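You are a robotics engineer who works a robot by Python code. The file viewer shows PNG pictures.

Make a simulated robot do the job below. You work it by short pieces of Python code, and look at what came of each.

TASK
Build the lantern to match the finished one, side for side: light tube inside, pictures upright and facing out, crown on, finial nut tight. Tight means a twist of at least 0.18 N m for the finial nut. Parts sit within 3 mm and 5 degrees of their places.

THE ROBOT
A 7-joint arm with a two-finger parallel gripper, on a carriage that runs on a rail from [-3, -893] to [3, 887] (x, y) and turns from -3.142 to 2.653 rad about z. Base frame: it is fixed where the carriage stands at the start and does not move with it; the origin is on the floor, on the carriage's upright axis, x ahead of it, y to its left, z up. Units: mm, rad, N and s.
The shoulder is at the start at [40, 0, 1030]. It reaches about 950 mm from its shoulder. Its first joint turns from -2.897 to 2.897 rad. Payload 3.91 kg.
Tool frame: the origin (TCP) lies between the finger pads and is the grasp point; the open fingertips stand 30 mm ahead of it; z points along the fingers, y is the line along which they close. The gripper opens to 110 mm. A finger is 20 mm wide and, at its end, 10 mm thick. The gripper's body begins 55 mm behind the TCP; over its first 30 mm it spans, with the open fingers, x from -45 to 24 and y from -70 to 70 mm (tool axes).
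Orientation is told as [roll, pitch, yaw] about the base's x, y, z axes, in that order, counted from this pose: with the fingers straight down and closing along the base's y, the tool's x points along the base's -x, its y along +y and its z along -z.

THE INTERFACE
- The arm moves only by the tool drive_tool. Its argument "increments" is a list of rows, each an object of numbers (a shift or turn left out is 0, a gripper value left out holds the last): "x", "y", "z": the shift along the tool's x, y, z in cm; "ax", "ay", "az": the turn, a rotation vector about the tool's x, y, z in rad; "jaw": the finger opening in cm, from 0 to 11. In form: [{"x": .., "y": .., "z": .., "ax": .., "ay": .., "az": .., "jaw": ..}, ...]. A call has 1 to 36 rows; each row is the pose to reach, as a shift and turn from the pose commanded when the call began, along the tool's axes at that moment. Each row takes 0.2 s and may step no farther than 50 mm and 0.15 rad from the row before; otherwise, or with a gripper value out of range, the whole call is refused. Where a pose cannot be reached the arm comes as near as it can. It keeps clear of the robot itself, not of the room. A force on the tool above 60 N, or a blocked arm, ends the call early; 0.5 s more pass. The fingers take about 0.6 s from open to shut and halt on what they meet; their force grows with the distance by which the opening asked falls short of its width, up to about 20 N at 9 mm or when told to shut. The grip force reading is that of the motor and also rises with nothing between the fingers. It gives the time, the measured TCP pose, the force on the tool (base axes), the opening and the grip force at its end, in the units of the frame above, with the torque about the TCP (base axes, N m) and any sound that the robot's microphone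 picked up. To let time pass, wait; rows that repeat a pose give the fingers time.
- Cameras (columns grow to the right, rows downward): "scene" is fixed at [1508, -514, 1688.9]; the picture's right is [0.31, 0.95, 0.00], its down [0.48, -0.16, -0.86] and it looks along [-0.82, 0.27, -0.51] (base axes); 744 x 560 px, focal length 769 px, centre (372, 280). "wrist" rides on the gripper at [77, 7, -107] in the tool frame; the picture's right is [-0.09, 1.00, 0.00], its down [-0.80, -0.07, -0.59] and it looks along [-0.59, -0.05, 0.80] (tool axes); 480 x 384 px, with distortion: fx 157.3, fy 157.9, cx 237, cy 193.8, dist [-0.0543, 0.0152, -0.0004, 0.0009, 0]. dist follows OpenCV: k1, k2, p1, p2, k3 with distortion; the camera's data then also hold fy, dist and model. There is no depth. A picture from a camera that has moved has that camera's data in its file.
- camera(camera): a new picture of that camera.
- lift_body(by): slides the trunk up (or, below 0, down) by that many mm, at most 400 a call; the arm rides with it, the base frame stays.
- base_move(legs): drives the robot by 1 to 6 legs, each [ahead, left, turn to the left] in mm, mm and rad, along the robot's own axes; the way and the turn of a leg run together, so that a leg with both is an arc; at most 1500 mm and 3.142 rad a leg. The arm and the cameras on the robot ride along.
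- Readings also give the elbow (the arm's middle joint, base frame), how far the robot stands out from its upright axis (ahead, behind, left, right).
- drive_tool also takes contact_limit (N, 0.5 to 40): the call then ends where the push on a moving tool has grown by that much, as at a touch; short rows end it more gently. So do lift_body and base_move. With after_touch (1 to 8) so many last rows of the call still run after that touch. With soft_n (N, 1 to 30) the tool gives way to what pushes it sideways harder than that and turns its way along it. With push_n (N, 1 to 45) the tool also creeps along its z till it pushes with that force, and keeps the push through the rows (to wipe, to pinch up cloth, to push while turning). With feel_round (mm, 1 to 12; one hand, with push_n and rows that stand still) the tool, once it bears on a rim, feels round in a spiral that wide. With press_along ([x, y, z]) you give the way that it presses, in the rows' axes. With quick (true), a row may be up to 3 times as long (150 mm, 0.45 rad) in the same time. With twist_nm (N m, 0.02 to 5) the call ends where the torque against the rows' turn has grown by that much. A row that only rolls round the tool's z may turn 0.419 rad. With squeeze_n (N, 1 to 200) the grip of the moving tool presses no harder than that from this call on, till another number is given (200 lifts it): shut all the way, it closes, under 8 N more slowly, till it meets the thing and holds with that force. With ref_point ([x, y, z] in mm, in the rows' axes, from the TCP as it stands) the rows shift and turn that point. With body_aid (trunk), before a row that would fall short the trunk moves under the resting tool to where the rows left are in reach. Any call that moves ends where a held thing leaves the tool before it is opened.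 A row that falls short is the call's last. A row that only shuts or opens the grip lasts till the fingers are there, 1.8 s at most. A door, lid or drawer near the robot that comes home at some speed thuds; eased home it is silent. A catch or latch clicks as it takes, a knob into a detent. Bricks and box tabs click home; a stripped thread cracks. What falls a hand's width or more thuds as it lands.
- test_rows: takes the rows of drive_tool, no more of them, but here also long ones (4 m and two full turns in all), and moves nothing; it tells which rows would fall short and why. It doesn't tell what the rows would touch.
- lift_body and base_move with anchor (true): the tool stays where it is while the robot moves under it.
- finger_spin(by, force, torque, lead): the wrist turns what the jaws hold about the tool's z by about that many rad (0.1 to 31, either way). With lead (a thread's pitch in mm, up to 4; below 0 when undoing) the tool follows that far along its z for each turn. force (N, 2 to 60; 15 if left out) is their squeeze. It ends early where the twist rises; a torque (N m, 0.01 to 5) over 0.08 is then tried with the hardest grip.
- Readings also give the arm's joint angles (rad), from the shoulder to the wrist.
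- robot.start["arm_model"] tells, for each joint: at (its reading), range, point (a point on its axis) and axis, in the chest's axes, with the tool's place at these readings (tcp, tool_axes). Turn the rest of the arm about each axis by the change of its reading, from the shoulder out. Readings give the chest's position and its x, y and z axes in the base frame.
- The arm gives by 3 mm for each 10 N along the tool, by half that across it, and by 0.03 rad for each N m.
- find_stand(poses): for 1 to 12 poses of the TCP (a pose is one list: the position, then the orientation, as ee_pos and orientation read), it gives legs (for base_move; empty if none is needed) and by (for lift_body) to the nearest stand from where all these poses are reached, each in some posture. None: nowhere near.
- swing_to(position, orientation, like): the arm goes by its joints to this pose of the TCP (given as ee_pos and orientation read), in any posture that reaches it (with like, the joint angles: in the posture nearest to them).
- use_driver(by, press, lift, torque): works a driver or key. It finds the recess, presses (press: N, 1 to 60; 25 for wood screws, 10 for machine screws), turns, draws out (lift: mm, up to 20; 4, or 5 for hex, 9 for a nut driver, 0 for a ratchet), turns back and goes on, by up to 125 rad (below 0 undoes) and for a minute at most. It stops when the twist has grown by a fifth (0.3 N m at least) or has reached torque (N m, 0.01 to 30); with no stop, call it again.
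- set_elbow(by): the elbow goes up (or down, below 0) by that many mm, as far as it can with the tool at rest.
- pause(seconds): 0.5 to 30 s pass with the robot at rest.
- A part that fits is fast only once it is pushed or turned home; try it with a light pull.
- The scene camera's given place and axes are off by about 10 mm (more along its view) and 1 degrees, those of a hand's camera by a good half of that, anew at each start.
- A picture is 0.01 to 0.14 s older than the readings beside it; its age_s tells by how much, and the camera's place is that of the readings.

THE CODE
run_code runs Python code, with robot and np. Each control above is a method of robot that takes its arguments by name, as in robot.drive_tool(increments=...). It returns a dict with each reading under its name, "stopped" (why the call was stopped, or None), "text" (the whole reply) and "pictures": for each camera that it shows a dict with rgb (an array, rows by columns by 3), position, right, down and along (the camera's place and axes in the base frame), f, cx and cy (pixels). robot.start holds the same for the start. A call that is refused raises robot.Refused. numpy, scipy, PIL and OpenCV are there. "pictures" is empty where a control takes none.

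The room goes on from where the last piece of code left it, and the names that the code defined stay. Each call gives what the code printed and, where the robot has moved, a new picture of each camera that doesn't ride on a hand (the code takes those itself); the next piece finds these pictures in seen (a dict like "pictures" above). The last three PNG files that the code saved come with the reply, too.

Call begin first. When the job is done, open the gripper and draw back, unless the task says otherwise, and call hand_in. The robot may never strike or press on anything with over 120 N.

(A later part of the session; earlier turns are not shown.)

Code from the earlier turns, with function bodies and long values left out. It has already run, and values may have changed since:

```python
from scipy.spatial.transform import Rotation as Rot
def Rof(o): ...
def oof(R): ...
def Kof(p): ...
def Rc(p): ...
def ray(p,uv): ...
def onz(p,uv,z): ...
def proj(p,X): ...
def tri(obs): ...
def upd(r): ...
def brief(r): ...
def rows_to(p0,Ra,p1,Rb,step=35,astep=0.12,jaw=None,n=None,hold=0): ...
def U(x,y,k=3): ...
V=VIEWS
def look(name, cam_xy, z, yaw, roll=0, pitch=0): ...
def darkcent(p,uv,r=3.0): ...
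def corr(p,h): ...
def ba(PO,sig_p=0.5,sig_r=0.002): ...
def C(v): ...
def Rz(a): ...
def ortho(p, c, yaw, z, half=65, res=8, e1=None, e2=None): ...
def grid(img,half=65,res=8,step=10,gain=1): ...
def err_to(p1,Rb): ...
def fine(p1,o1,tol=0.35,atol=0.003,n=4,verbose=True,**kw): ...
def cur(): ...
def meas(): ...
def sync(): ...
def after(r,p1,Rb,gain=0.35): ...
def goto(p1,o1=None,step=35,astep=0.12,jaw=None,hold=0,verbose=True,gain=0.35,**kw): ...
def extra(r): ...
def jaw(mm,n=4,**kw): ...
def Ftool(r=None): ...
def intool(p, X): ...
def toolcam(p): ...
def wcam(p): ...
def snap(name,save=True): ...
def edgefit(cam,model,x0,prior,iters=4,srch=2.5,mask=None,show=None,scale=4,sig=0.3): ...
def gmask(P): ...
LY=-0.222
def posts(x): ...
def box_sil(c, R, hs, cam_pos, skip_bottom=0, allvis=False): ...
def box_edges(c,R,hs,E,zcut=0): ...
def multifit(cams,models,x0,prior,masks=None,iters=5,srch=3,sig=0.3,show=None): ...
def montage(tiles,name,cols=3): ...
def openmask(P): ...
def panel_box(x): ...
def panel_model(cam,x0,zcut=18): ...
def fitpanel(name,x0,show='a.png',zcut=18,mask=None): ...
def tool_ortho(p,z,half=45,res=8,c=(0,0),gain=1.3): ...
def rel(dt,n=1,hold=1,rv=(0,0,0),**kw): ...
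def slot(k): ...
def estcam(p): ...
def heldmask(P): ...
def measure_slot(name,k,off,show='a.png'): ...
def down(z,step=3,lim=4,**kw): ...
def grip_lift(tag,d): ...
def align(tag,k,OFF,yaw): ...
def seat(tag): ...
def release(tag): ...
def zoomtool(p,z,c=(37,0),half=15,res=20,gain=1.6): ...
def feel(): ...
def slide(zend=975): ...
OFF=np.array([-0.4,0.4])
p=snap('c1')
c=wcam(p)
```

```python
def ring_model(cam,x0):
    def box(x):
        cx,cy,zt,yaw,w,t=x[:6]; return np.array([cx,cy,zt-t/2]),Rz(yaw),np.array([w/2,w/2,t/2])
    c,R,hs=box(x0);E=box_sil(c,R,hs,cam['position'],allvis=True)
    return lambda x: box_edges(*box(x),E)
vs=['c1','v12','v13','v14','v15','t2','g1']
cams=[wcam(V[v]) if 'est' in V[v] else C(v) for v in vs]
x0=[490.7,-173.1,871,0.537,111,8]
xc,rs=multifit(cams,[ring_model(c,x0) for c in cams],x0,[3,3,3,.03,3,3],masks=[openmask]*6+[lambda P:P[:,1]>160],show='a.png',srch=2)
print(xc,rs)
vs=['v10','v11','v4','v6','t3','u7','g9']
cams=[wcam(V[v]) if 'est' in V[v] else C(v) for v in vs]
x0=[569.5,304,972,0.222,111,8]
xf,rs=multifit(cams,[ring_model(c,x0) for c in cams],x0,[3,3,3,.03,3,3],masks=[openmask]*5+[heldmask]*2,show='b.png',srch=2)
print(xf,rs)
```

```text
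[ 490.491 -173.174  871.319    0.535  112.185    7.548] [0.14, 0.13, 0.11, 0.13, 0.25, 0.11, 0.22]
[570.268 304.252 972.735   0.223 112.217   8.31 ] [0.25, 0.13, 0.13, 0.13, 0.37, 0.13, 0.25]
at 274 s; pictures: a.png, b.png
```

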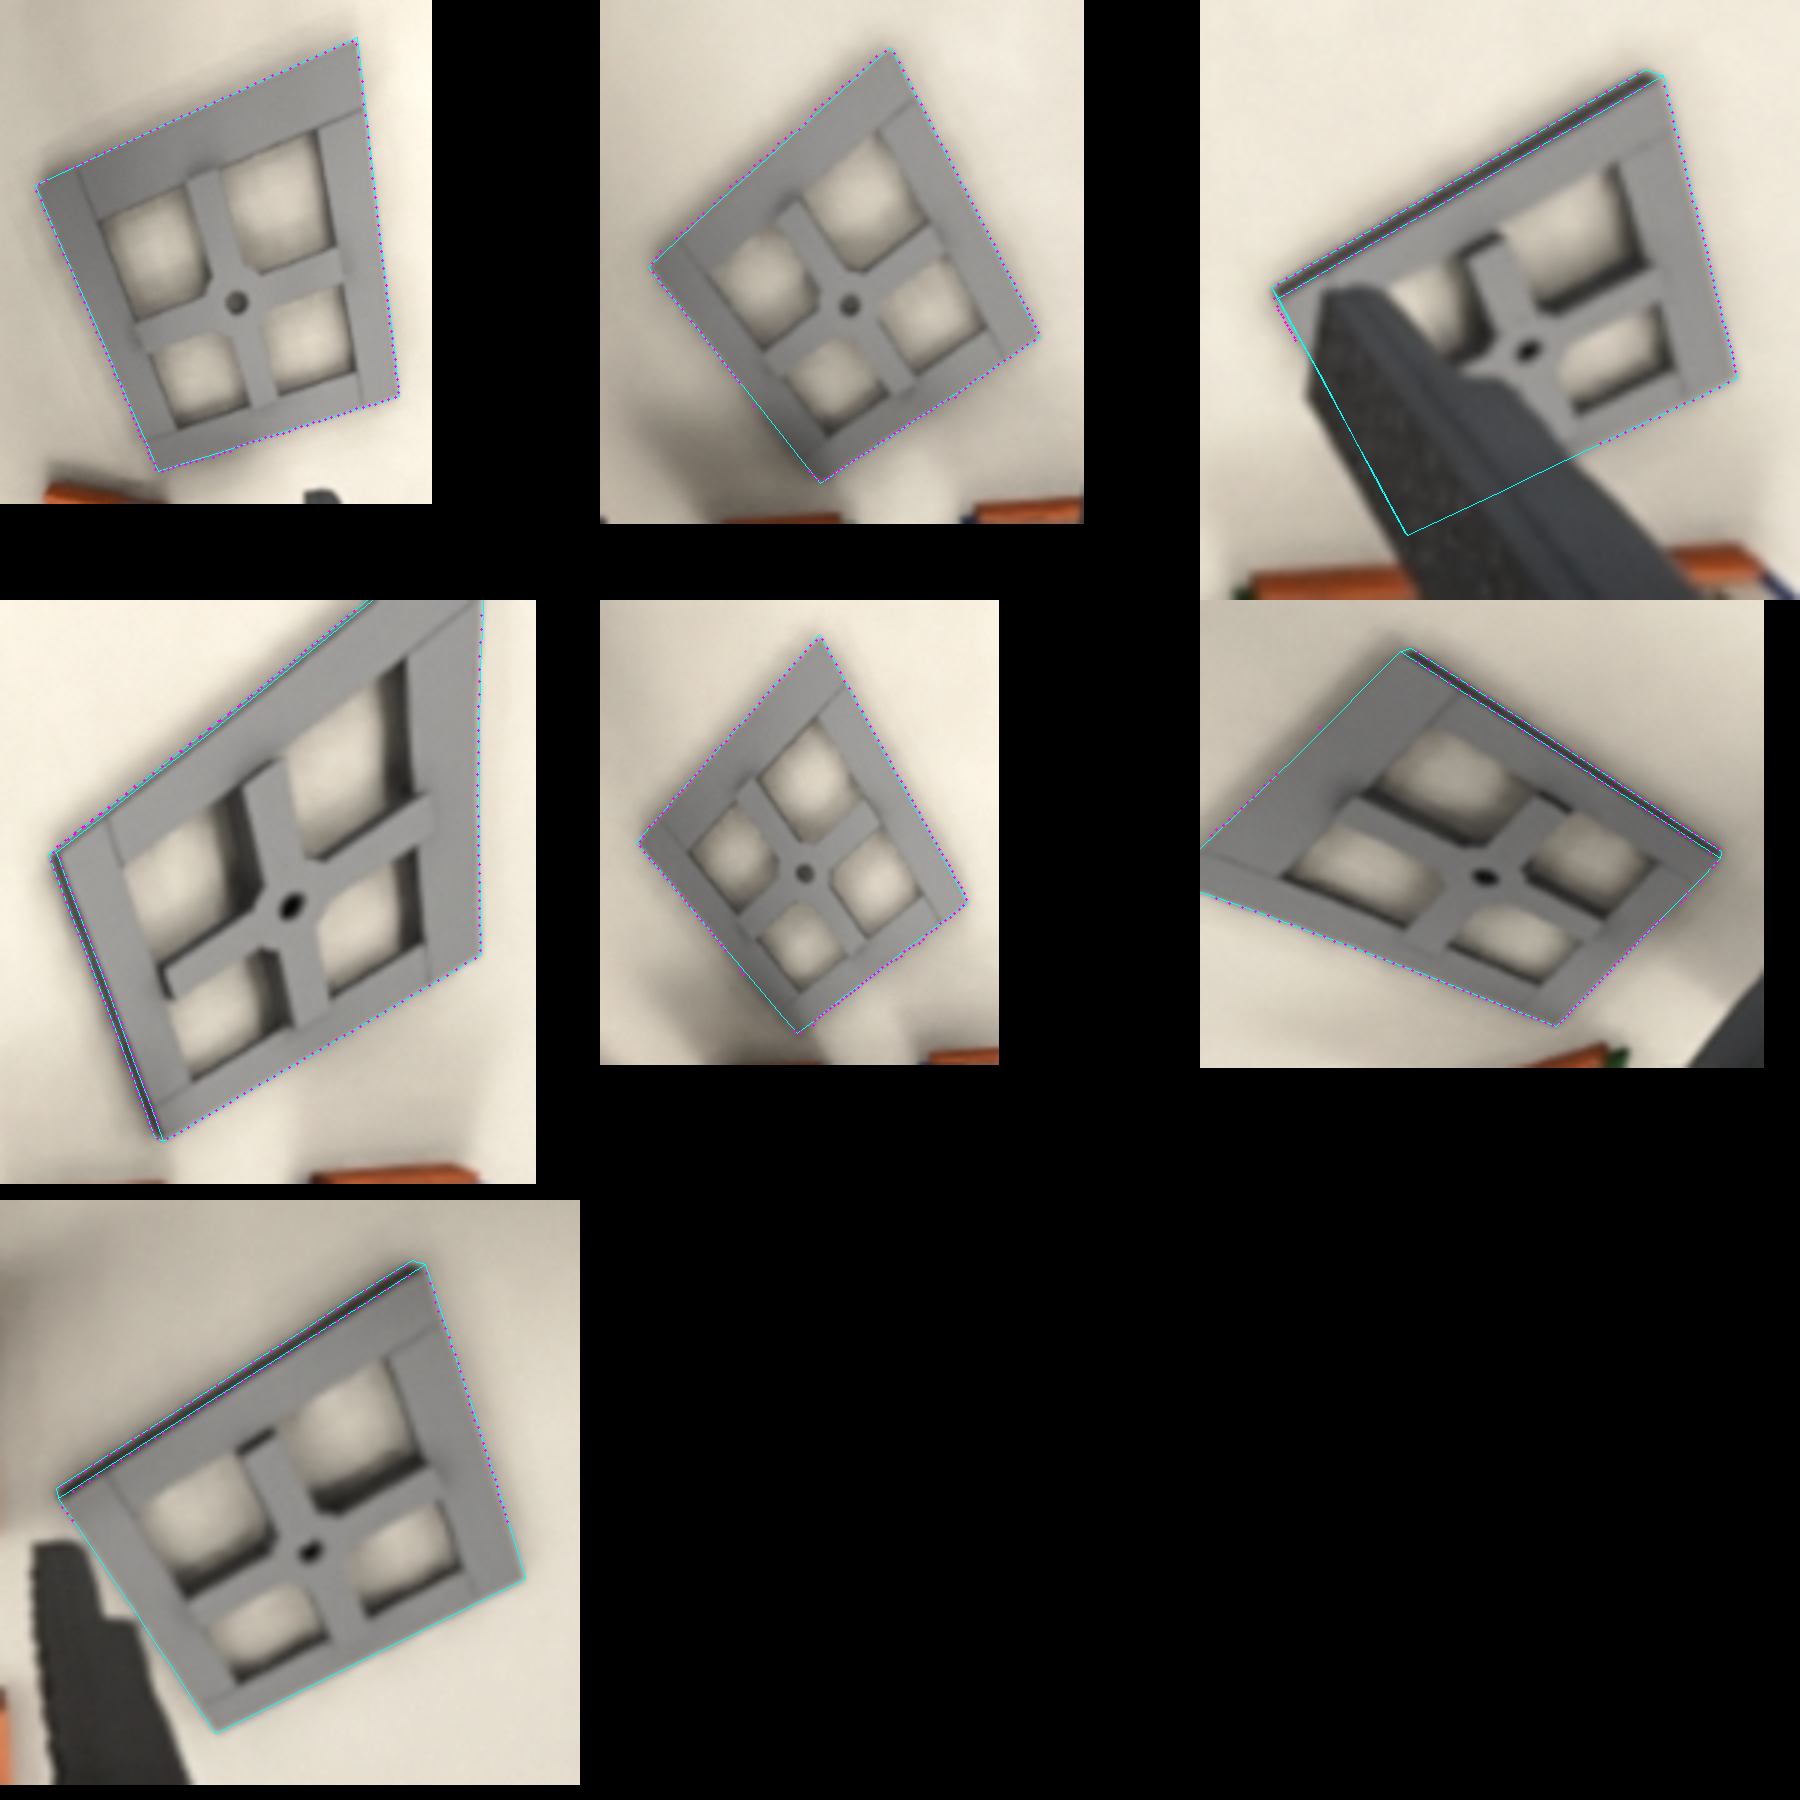

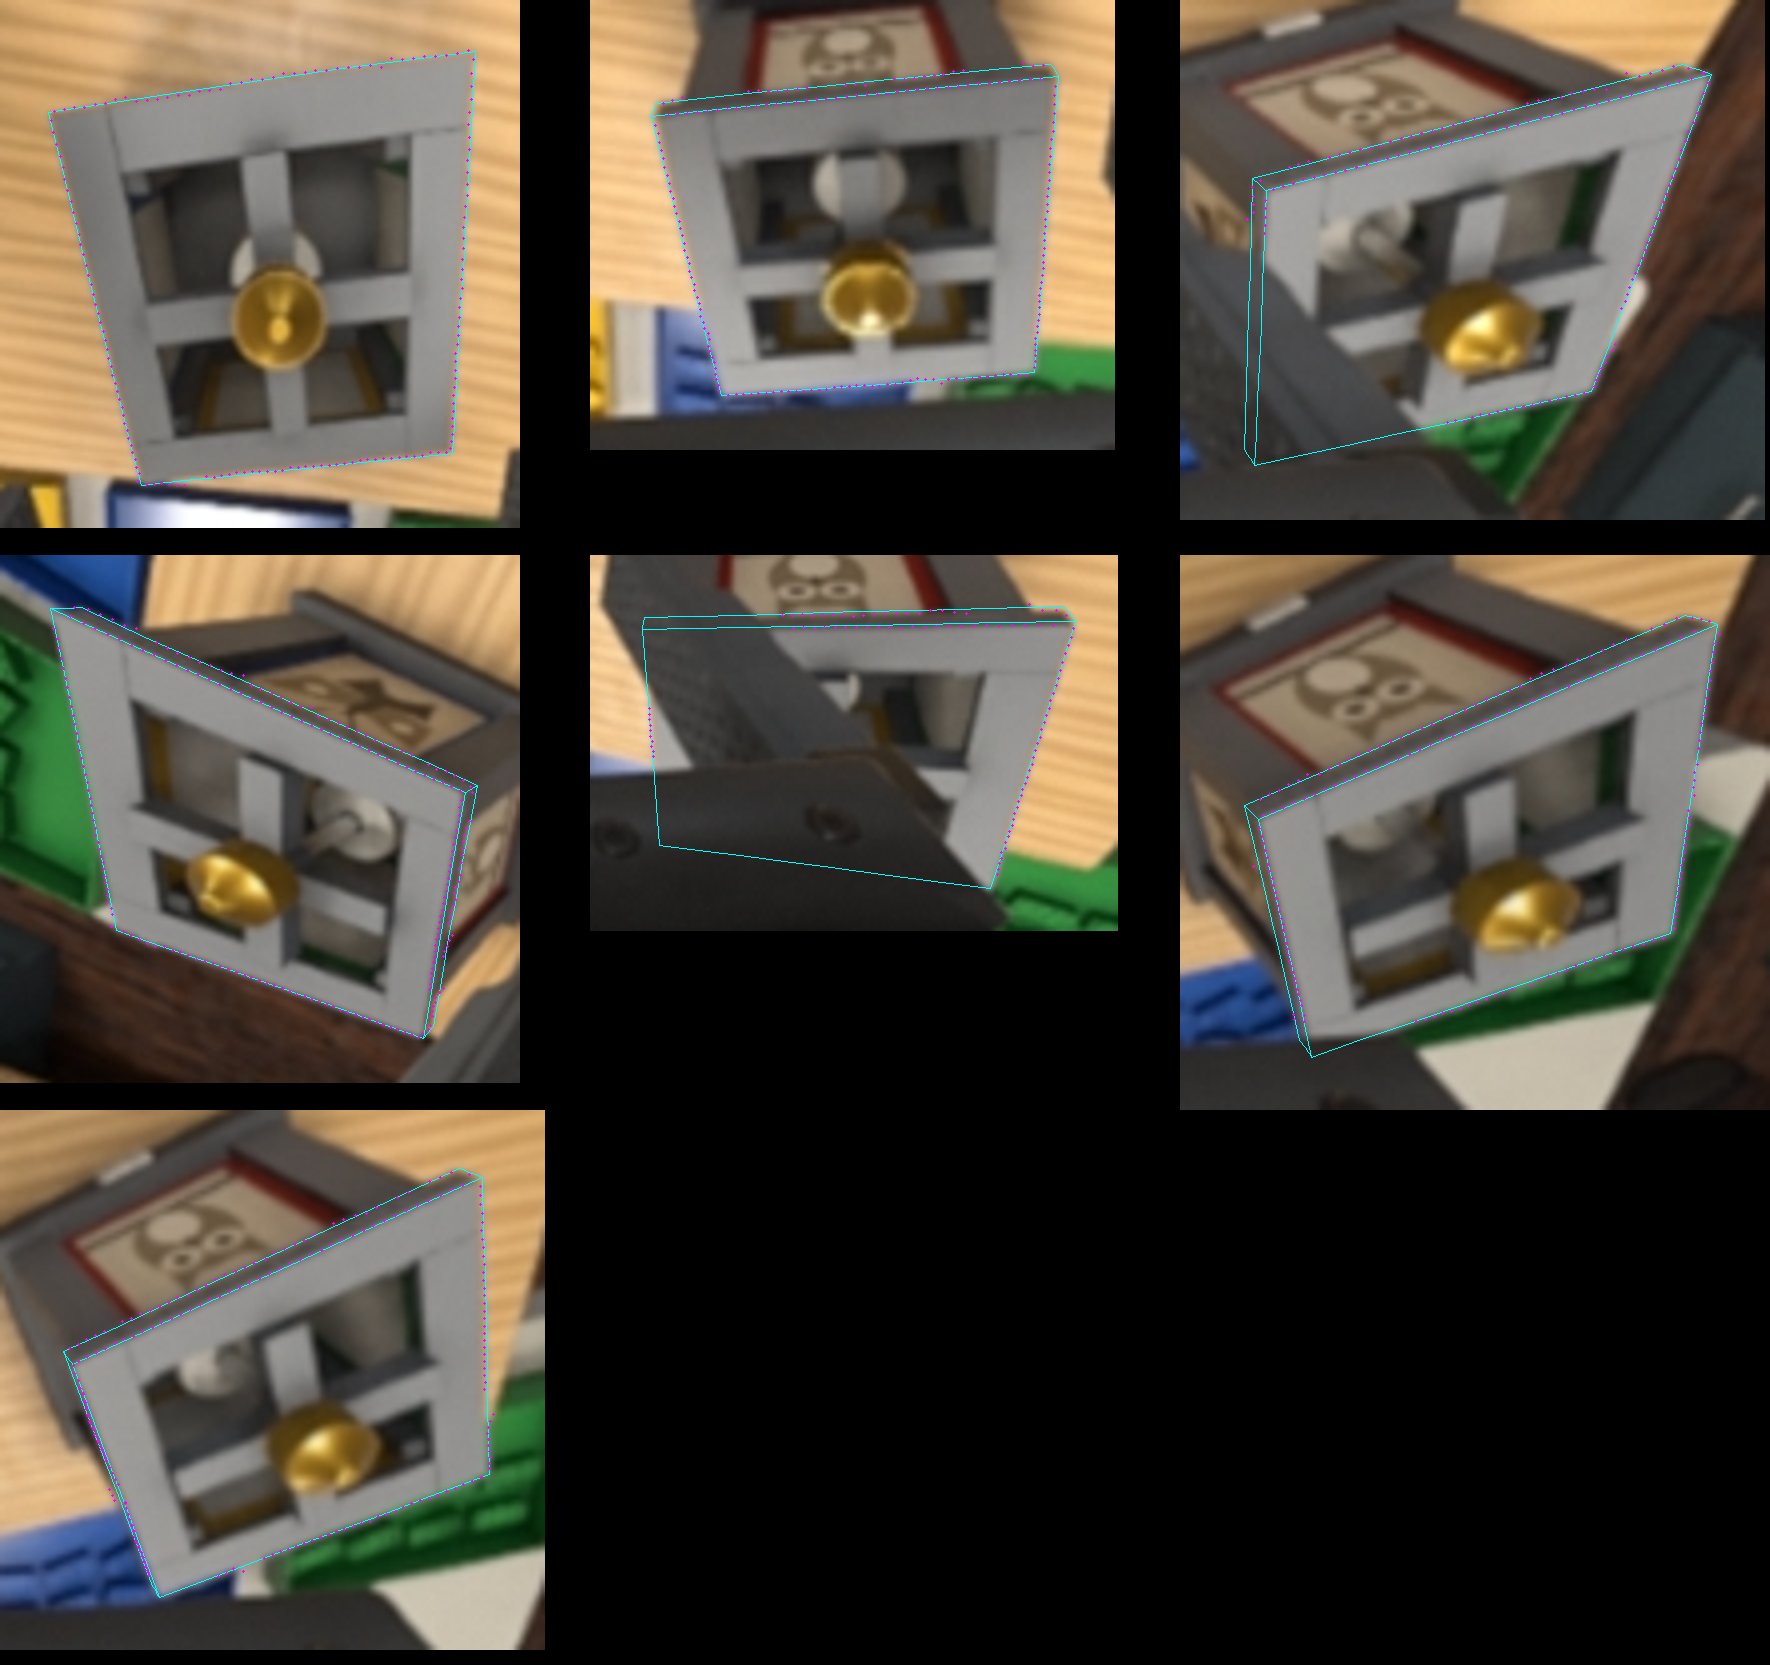

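```python
CY=0.535; CC=np.array([490.5,-173.2])
G=CC+26*np.array([np.cos(CY),np.sin(CY)])
goto([*G,960],[0,0,CY],jaw=28,step=15)
goto([*G,916],[0,0,CY],step=8,hold=1,contact_limit=4)
p=snap('c2')
def tortho(p,z,half=70,res=6,c=(26,0),gain=1.2):
    q=toolcam(p)
    return grid(ortho(q,c,0,z,half,res,e1=np.array([-1.,0,0]),e2=np.array([0,1.,0])),half,res,10,gain)
tortho(p,cur()[0][2]-878).save('b.png')
q=toolcam(p);zz=cur()[0][2]-878
u=darkcent(p,proj(q,[26,0,zz])[0],7);print(onz(q,u,zz))
```

```text
t 274.8 pos [513.4, -156.8, 961.0] ori [0.004, -0.003, 0.536] F [-0.6, -0.6, -0.1] T [-0.02, -0.01, 0.04] gap 28.4 grip 0.0 stop None
t 277.0 pos [513.1, -160.4, 915.7] ori [0.006, -0.003, 0.534] F [-0.6, -0.2, 0.1] T [0.02, 0.01, 0.01] gap 28.4 grip 0.1 stop None
[25.717  0.845 37.895]
at 277 s; pictures: scene, c2.png, b.png
```

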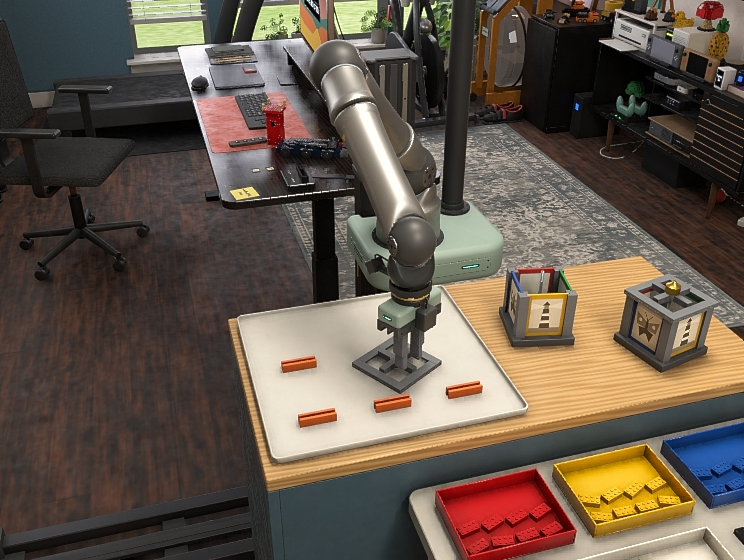

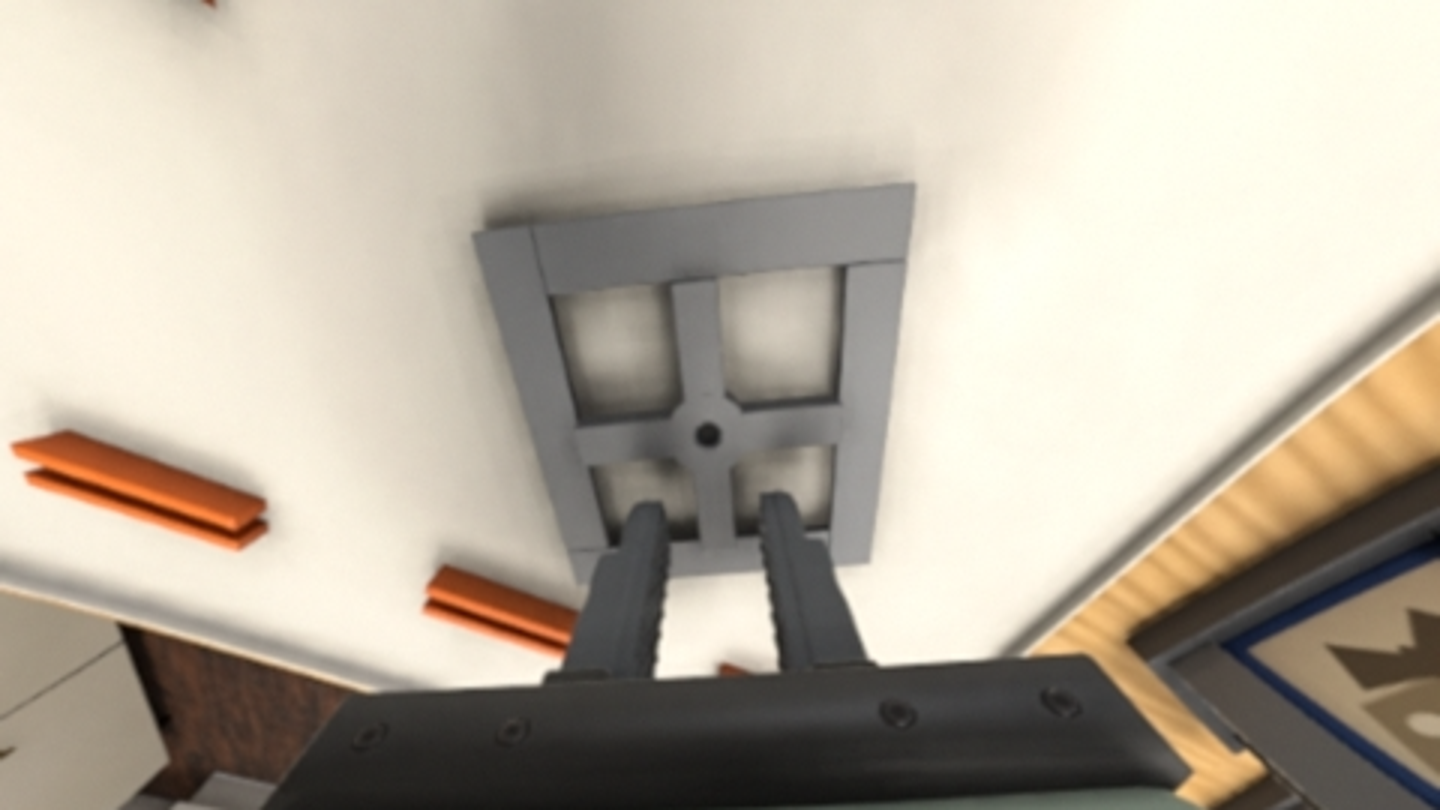

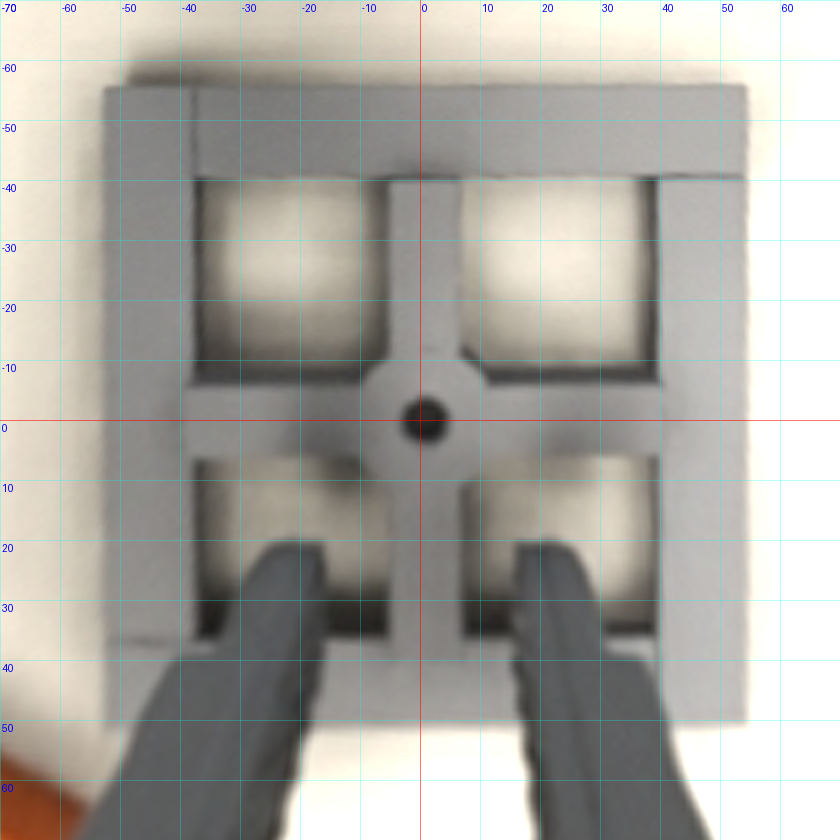

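```python
p0,Ra=cur()
g=p0+Ra@np.array([1.5,0.4,0])
r=goto([g[0],g[1],896],[0,0,CY],step=2,contact_limit=4,hold=1)
assert not r['stopped']
p=snap('c3',save=False)
jaw(16,2)
jaw(0,5,squeeze_n=200)
zg=cur()[0][2];print(zg)
pa=snap('c4',save=False)
r=rel([0,0,-20],step=3,contact_limit=8)
r=rel([0,0,-60],step=10,hold=2);feel()
pb=snap('c5')
montage([tortho(pa,zg-871.3),tortho(pb,zg-871.3)],'b.png')
```

```text
t 279.4 pos [511.9, -162.5, 895.8] ori [-0.003, 0.005, 0.534] F [0.4, 0.3, 0.8] T [0.02, 0.02, -0.01] gap 28.4 grip 0.1 stop None
t 280.2 pos [511.9, -162.5, 895.8] ori [-0.003, 0.005, 0.534] F [0.6, 0.5, 0.3] T [-0.02, 0.02, -0.02] gap 15.7 grip 0.0 stop None
t 281.6 pos [511.9, -162.5, 895.7] ori [-0.003, 0.005, 0.534] F [-0.5, 0.5, 0.3] T [0.07, 0.02, -0.03] gap 11.4 grip 20.0 stop None
895.93
t 283.5 pos [512.0, -159.9, 915.0] ori [-0.003, 0.005, 0.534] F [0.2, 0.6, -0.1] T [-0.02, -0.03, -0.01] gap 11.4 grip 19.8 stop None
t 285.4 pos [512.0, -160.5, 975.5] ori [-0.003, 0.005, 0.534] F [0.2, 0.1, -0.7] T [0.0, -0.04, -0.01] gap 11.4 grip 20.6 stop None
z [512.0, -160.5, 975.3] Ftool [ 0.247 -1.011  0.704] Ttool [-0.002 -0.009  0.017]
at 287 s; pictures: scene, c5.png, b.png
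```

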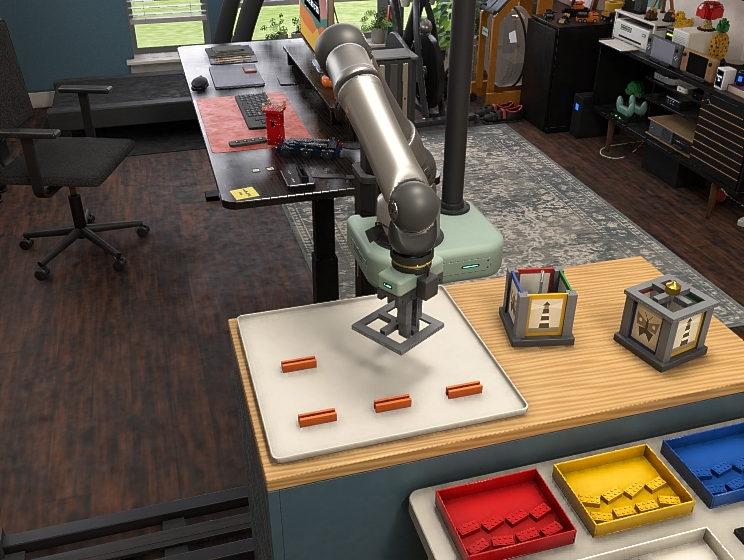

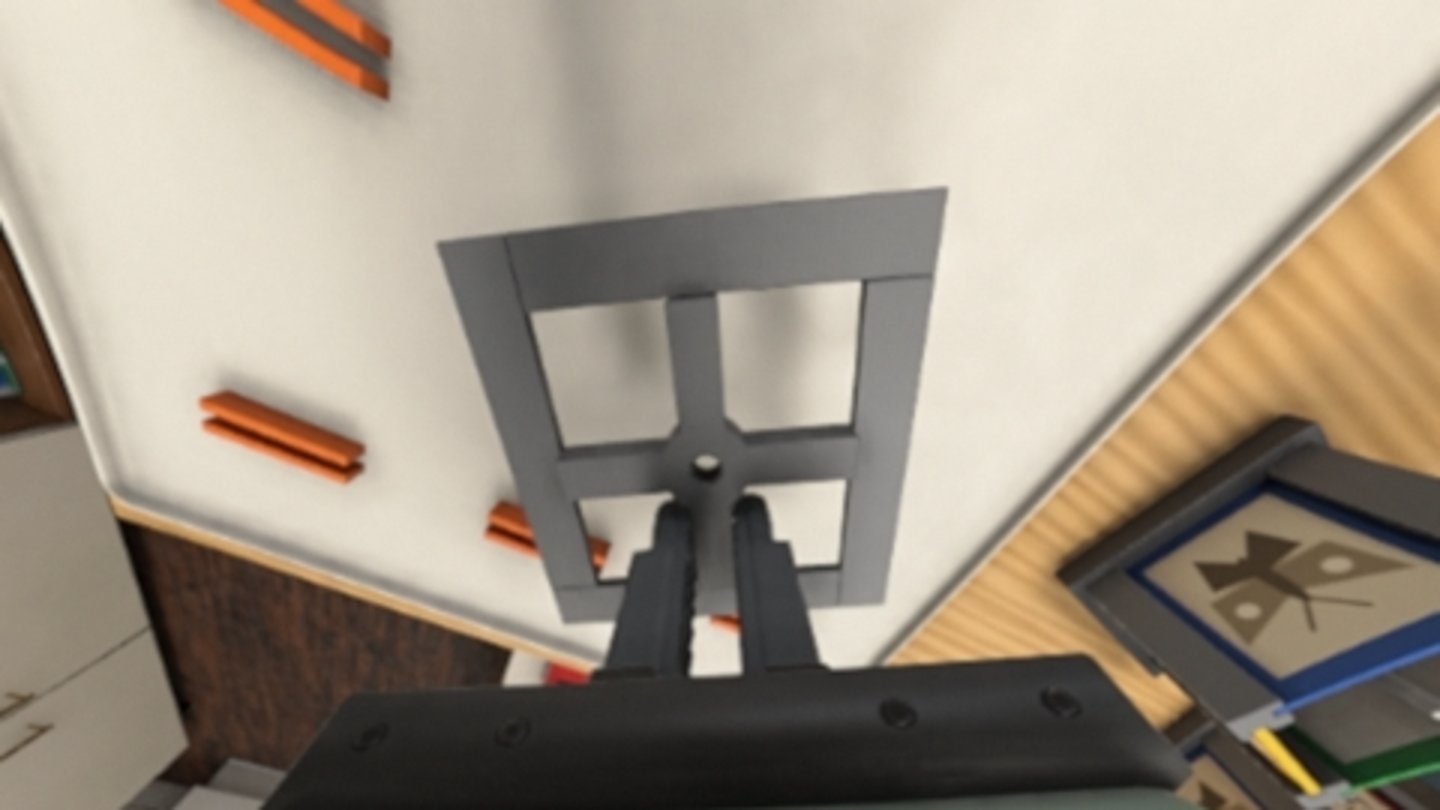

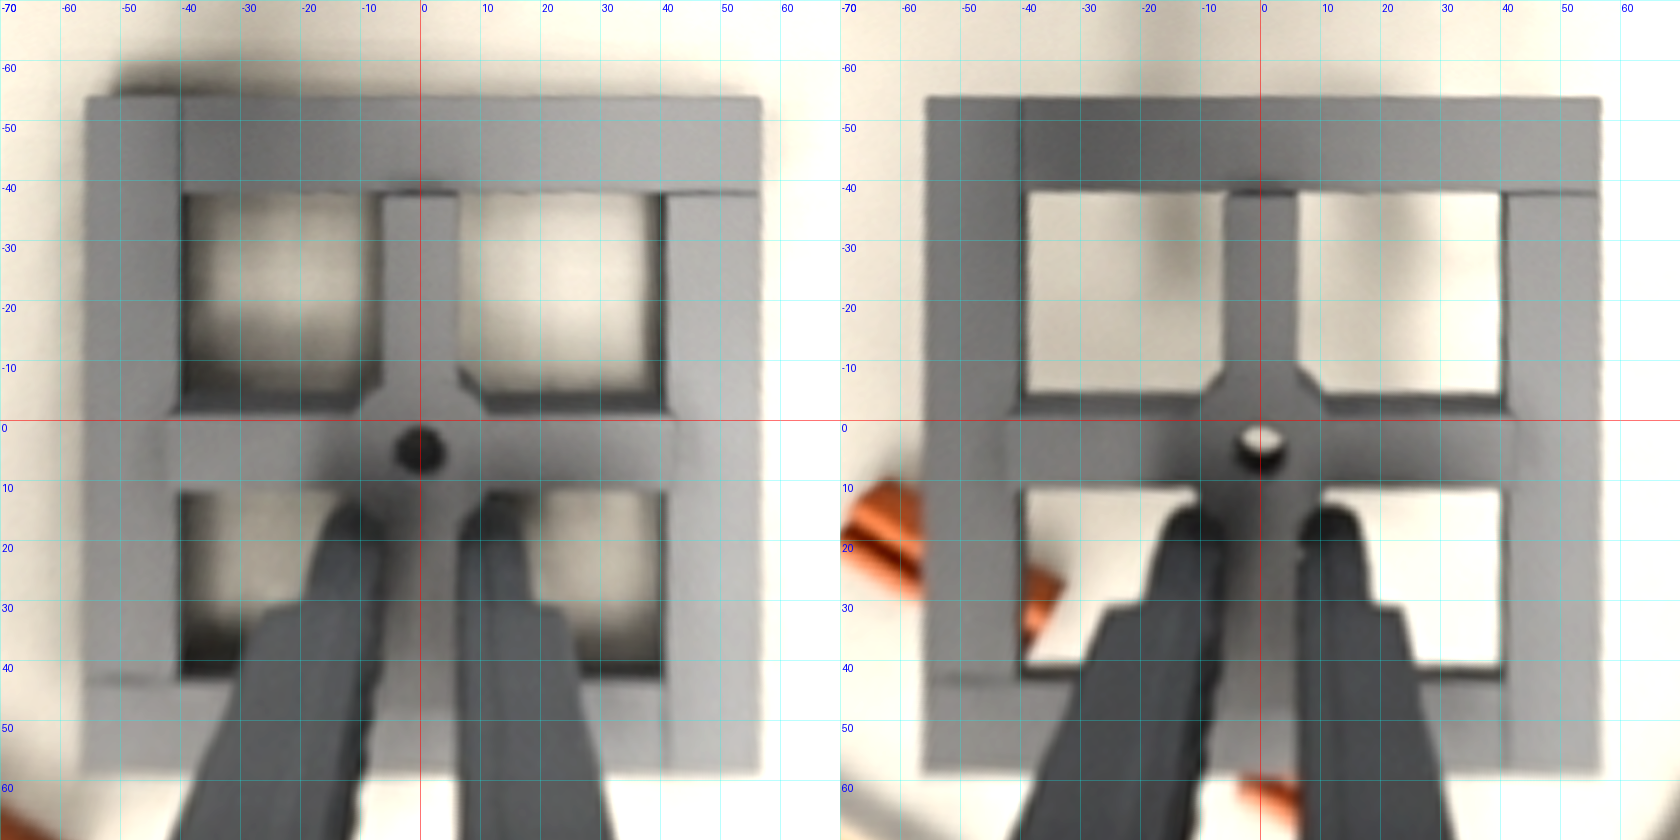

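```python
def fit_crown_in_hand(p,x0=(23.5,0.2,24.3,0,0,0),show=None):
    q=toolcam(p)
    def model(x):
        R=Rot.from_rotvec([x[4],x[5],x[3]]).as_matrix();c=np.array(x[:3]);S=[]
        P=lambda a,b:c+R@[a,b,0]
        S+=[(P(56,-56),P(56,56)),(P(56,-56),P(-56,-56)),(P(56,56),P(-56,56)),(P(-56,-56),P(-56,-38)),(P(-56,56),P(-56,38))]
        return S
    return edgefit(q,model,x0,[2,2,2,.03,.03,.03],show=show,iters=5)
print(fit_crown_in_hand(pb)); print(fit_crown_in_hand(pa))
rel([0,0,-80],step=15,hold=0)
LC=np.array([453.2,114.4])
T=LC+23.5*np.array([np.cos(LY),np.sin(LY)])
goto([*T,1056],[0,0,LY],step=20,astep=0.08)
goto([*T,1030],[0,0,LY],step=5,hold=1,contact_limit=3)
p=snap('c6')
z=cur()[0][2]
montage([tortho(p,z-966,c=(23.5,0.2),gain=1.5),tortho(p,z-988.5,half=20,res=21,c=(23.5,0.2),gain=1.5)],'b.png')
```

```text
(array([23.877,  0.452, 23.413,  0.001, -0.002, -0.006]), 0.12257255481713385, 381)
(array([24.008,  0.429, 23.157,  0.001, -0.002, -0.005]), 0.12477101482024831, 371)
t 289.0 pos [511.1, -159.9, 1056.2] ori [-0.003, 0.005, 0.534] F [0.0, 0.4, 0.4] T [0.02, -0.01, 0.0] gap 11.4 grip 20.3 stop None
t 292.2 pos [475.4, 108.0, 1056.4] ori [0.003, -0.004, -0.219] F [-0.4, 0.8, 0.0] T [-0.01, -0.02, 0.03] gap 11.4 grip 19.9 stop None
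t 294.0 pos [475.1, 107.5, 1029.9] ori [0.005, -0.002, -0.217] F [0.3, -0.4, -1.0] T [0.01, 0.0, -0.02] gap 11.4 grip 19.9 stop None
at 294 s; pictures: scene, c6.png, b.png
```

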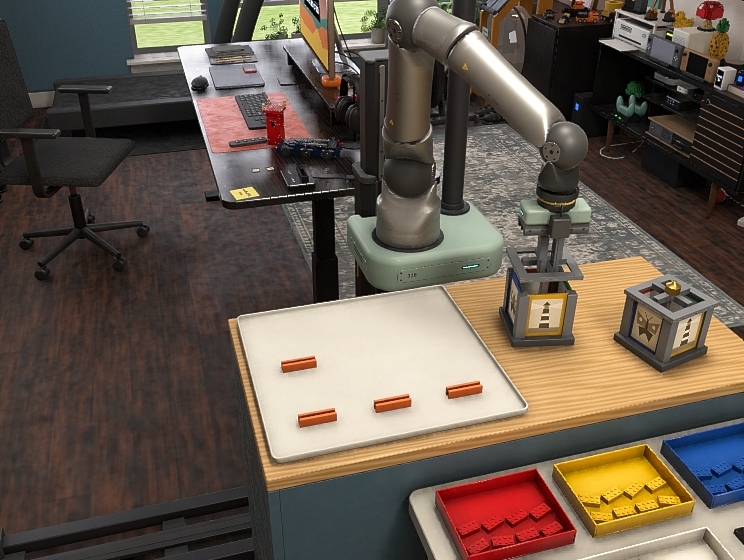

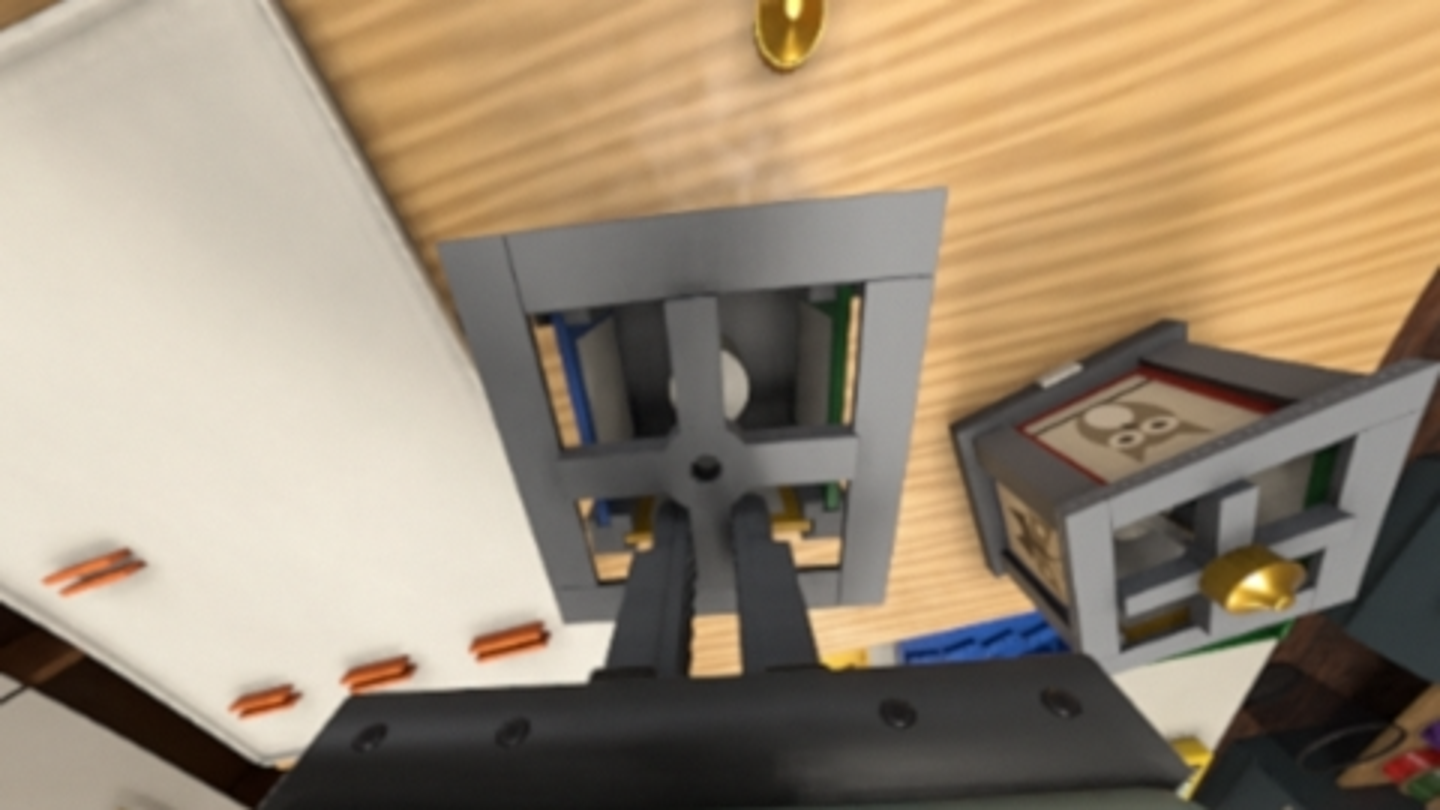

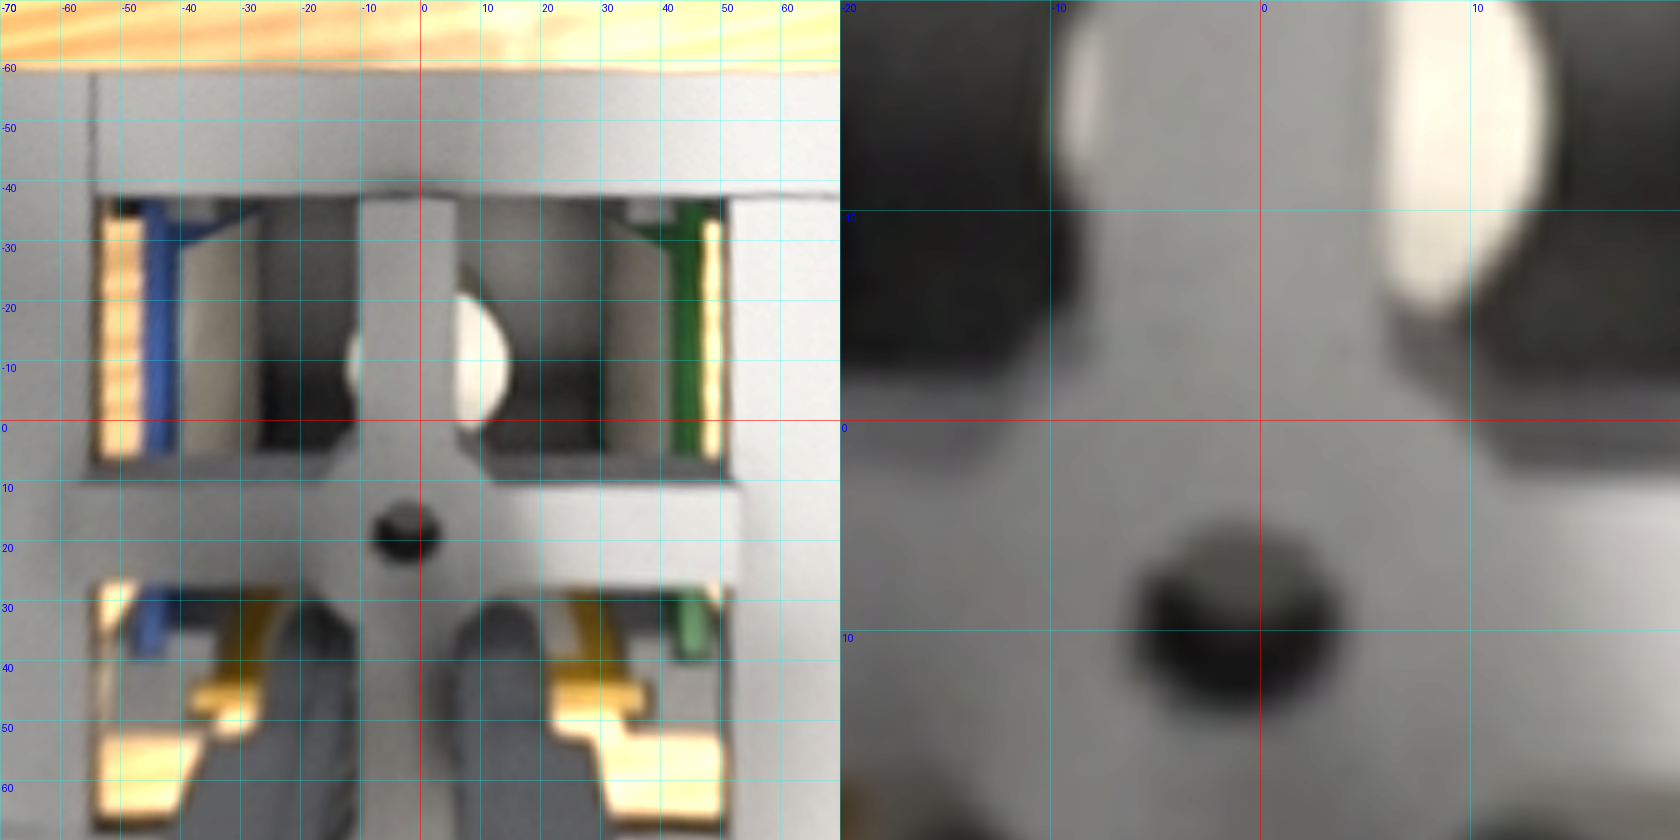

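```python
rel([-0.9,0,4],step=2,contact_limit=3,gain=0.1)
p=snap('c7',save=False);z=cur()[0][2];t1=tortho(p,z-966,c=(23.7,0.35),gain=1.5)
r=down(1006,1,3,hold=1);print(Ftool())
p=snap('c8');z=cur()[0][2]
montage([t1,tortho(p,z-966,c=(23.7,0.35),gain=1.5)],'b.png')
```

```text
t 295.0 pos [475.0, 107.9, 1025.0] ori [0.006, -0.003, -0.217] F [-0.3, 1.0, -0.8] T [0.01, 0.03, 0.0] gap 11.4 grip 19.8 stop None
t 299.4 pos [476.7, 109.3, 1006.4] ori [0.006, -0.003, -0.215] F [0.3, -0.6, -1.2] T [-0.02, -0.01, 0.0] gap 11.4 grip 20.0 stop None
(array([-0.417, -0.529,  1.198]), array([ 0.017, -0.014, -0.   ]))
at 299 s; pictures: scene, c8.png, b.png
```

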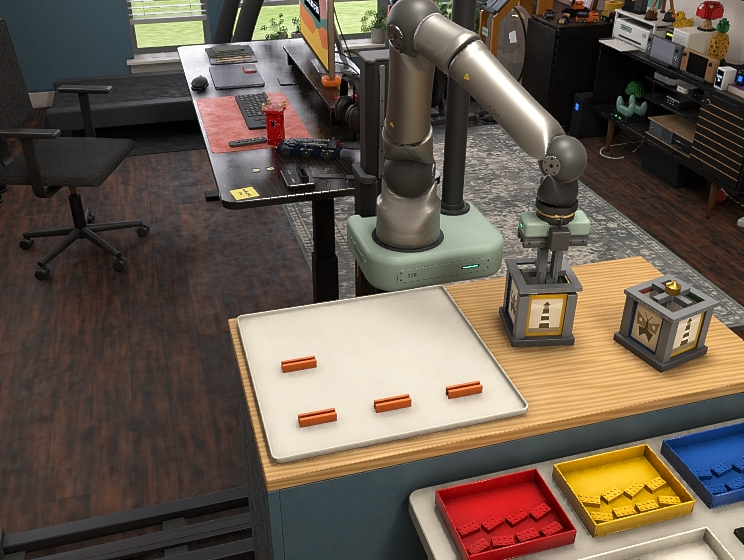

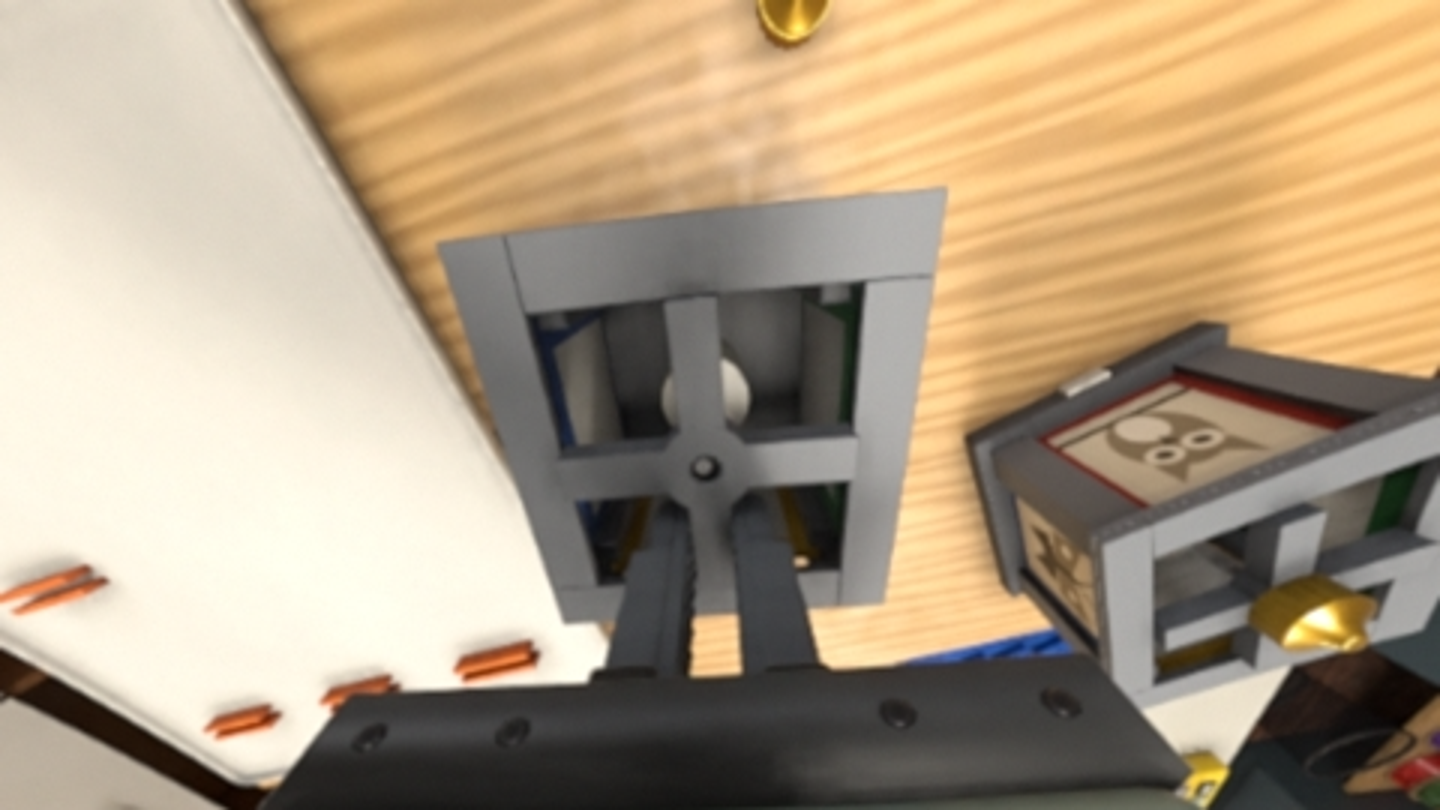

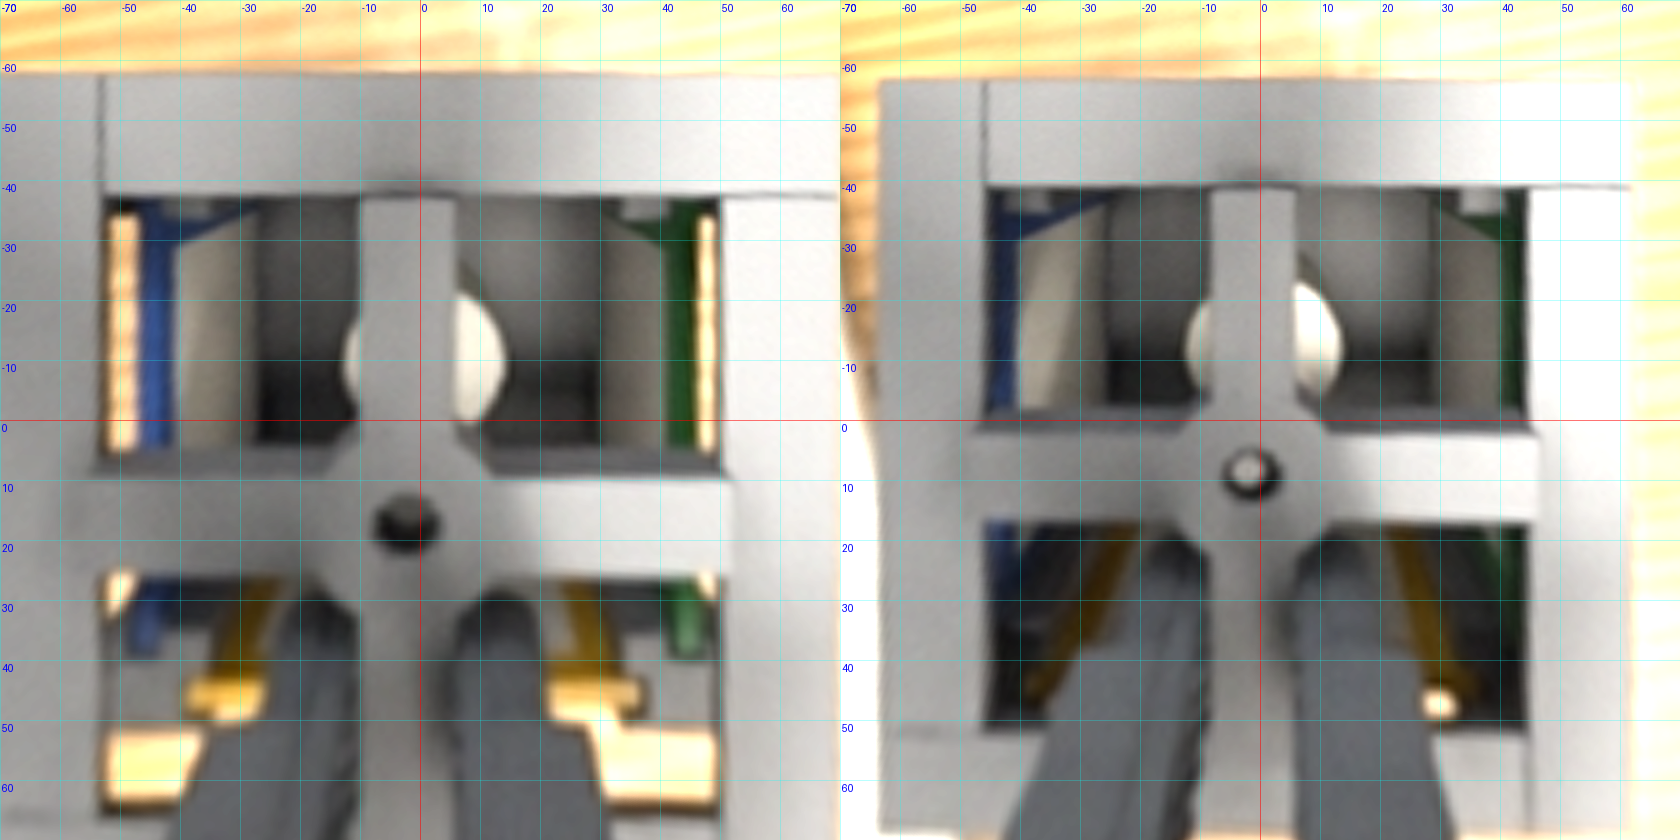

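```python
rel([0.4,-0.7,2],step=1,contact_limit=3,gain=0.1)
p=snap('c7',save=False);z=cur()[0][2];t1=tortho(p,z-966,c=(23.7,0.35),gain=1.5)
r=down(992,0.7,3,hold=1);print(Ftool())
p=snap('c8');z=cur()[0][2]
print(fit_crown_in_hand(p))
montage([t1,tortho(p,z-966,c=(23.7,0.35),gain=1.5)],'b.png')
```

```text
t 300.4 pos [475.1, 108.7, 1005.3] ori [0.004, -0.004, -0.218] F [0.1, 0.8, -0.3] T [-0.02, -0.04, 0.0] gap 11.4 grip 19.4 stop None
t 304.3 pos [475.4, 108.8, 995.2] ori [0.003, 0.002, -0.219] F [-0.6, -0.1, 0.5] T [0.05, -0.01, 0.02] gap 11.4 grip 20.1 stop stopped in row 17: the force on the tool changed by as much as was asked; the commanded pose now lies on the row's line, as far along as the tool got
(array([ 0.565, -0.226, -0.5  ]), array([-0.051,  0.001, -0.02 ]))
(array([23.963,  0.448, 23.202,  0.003,  0.001, -0.002]), 0.12381446382947903, 375)
at 304 s; pictures: scene, c8.png, b.png
```

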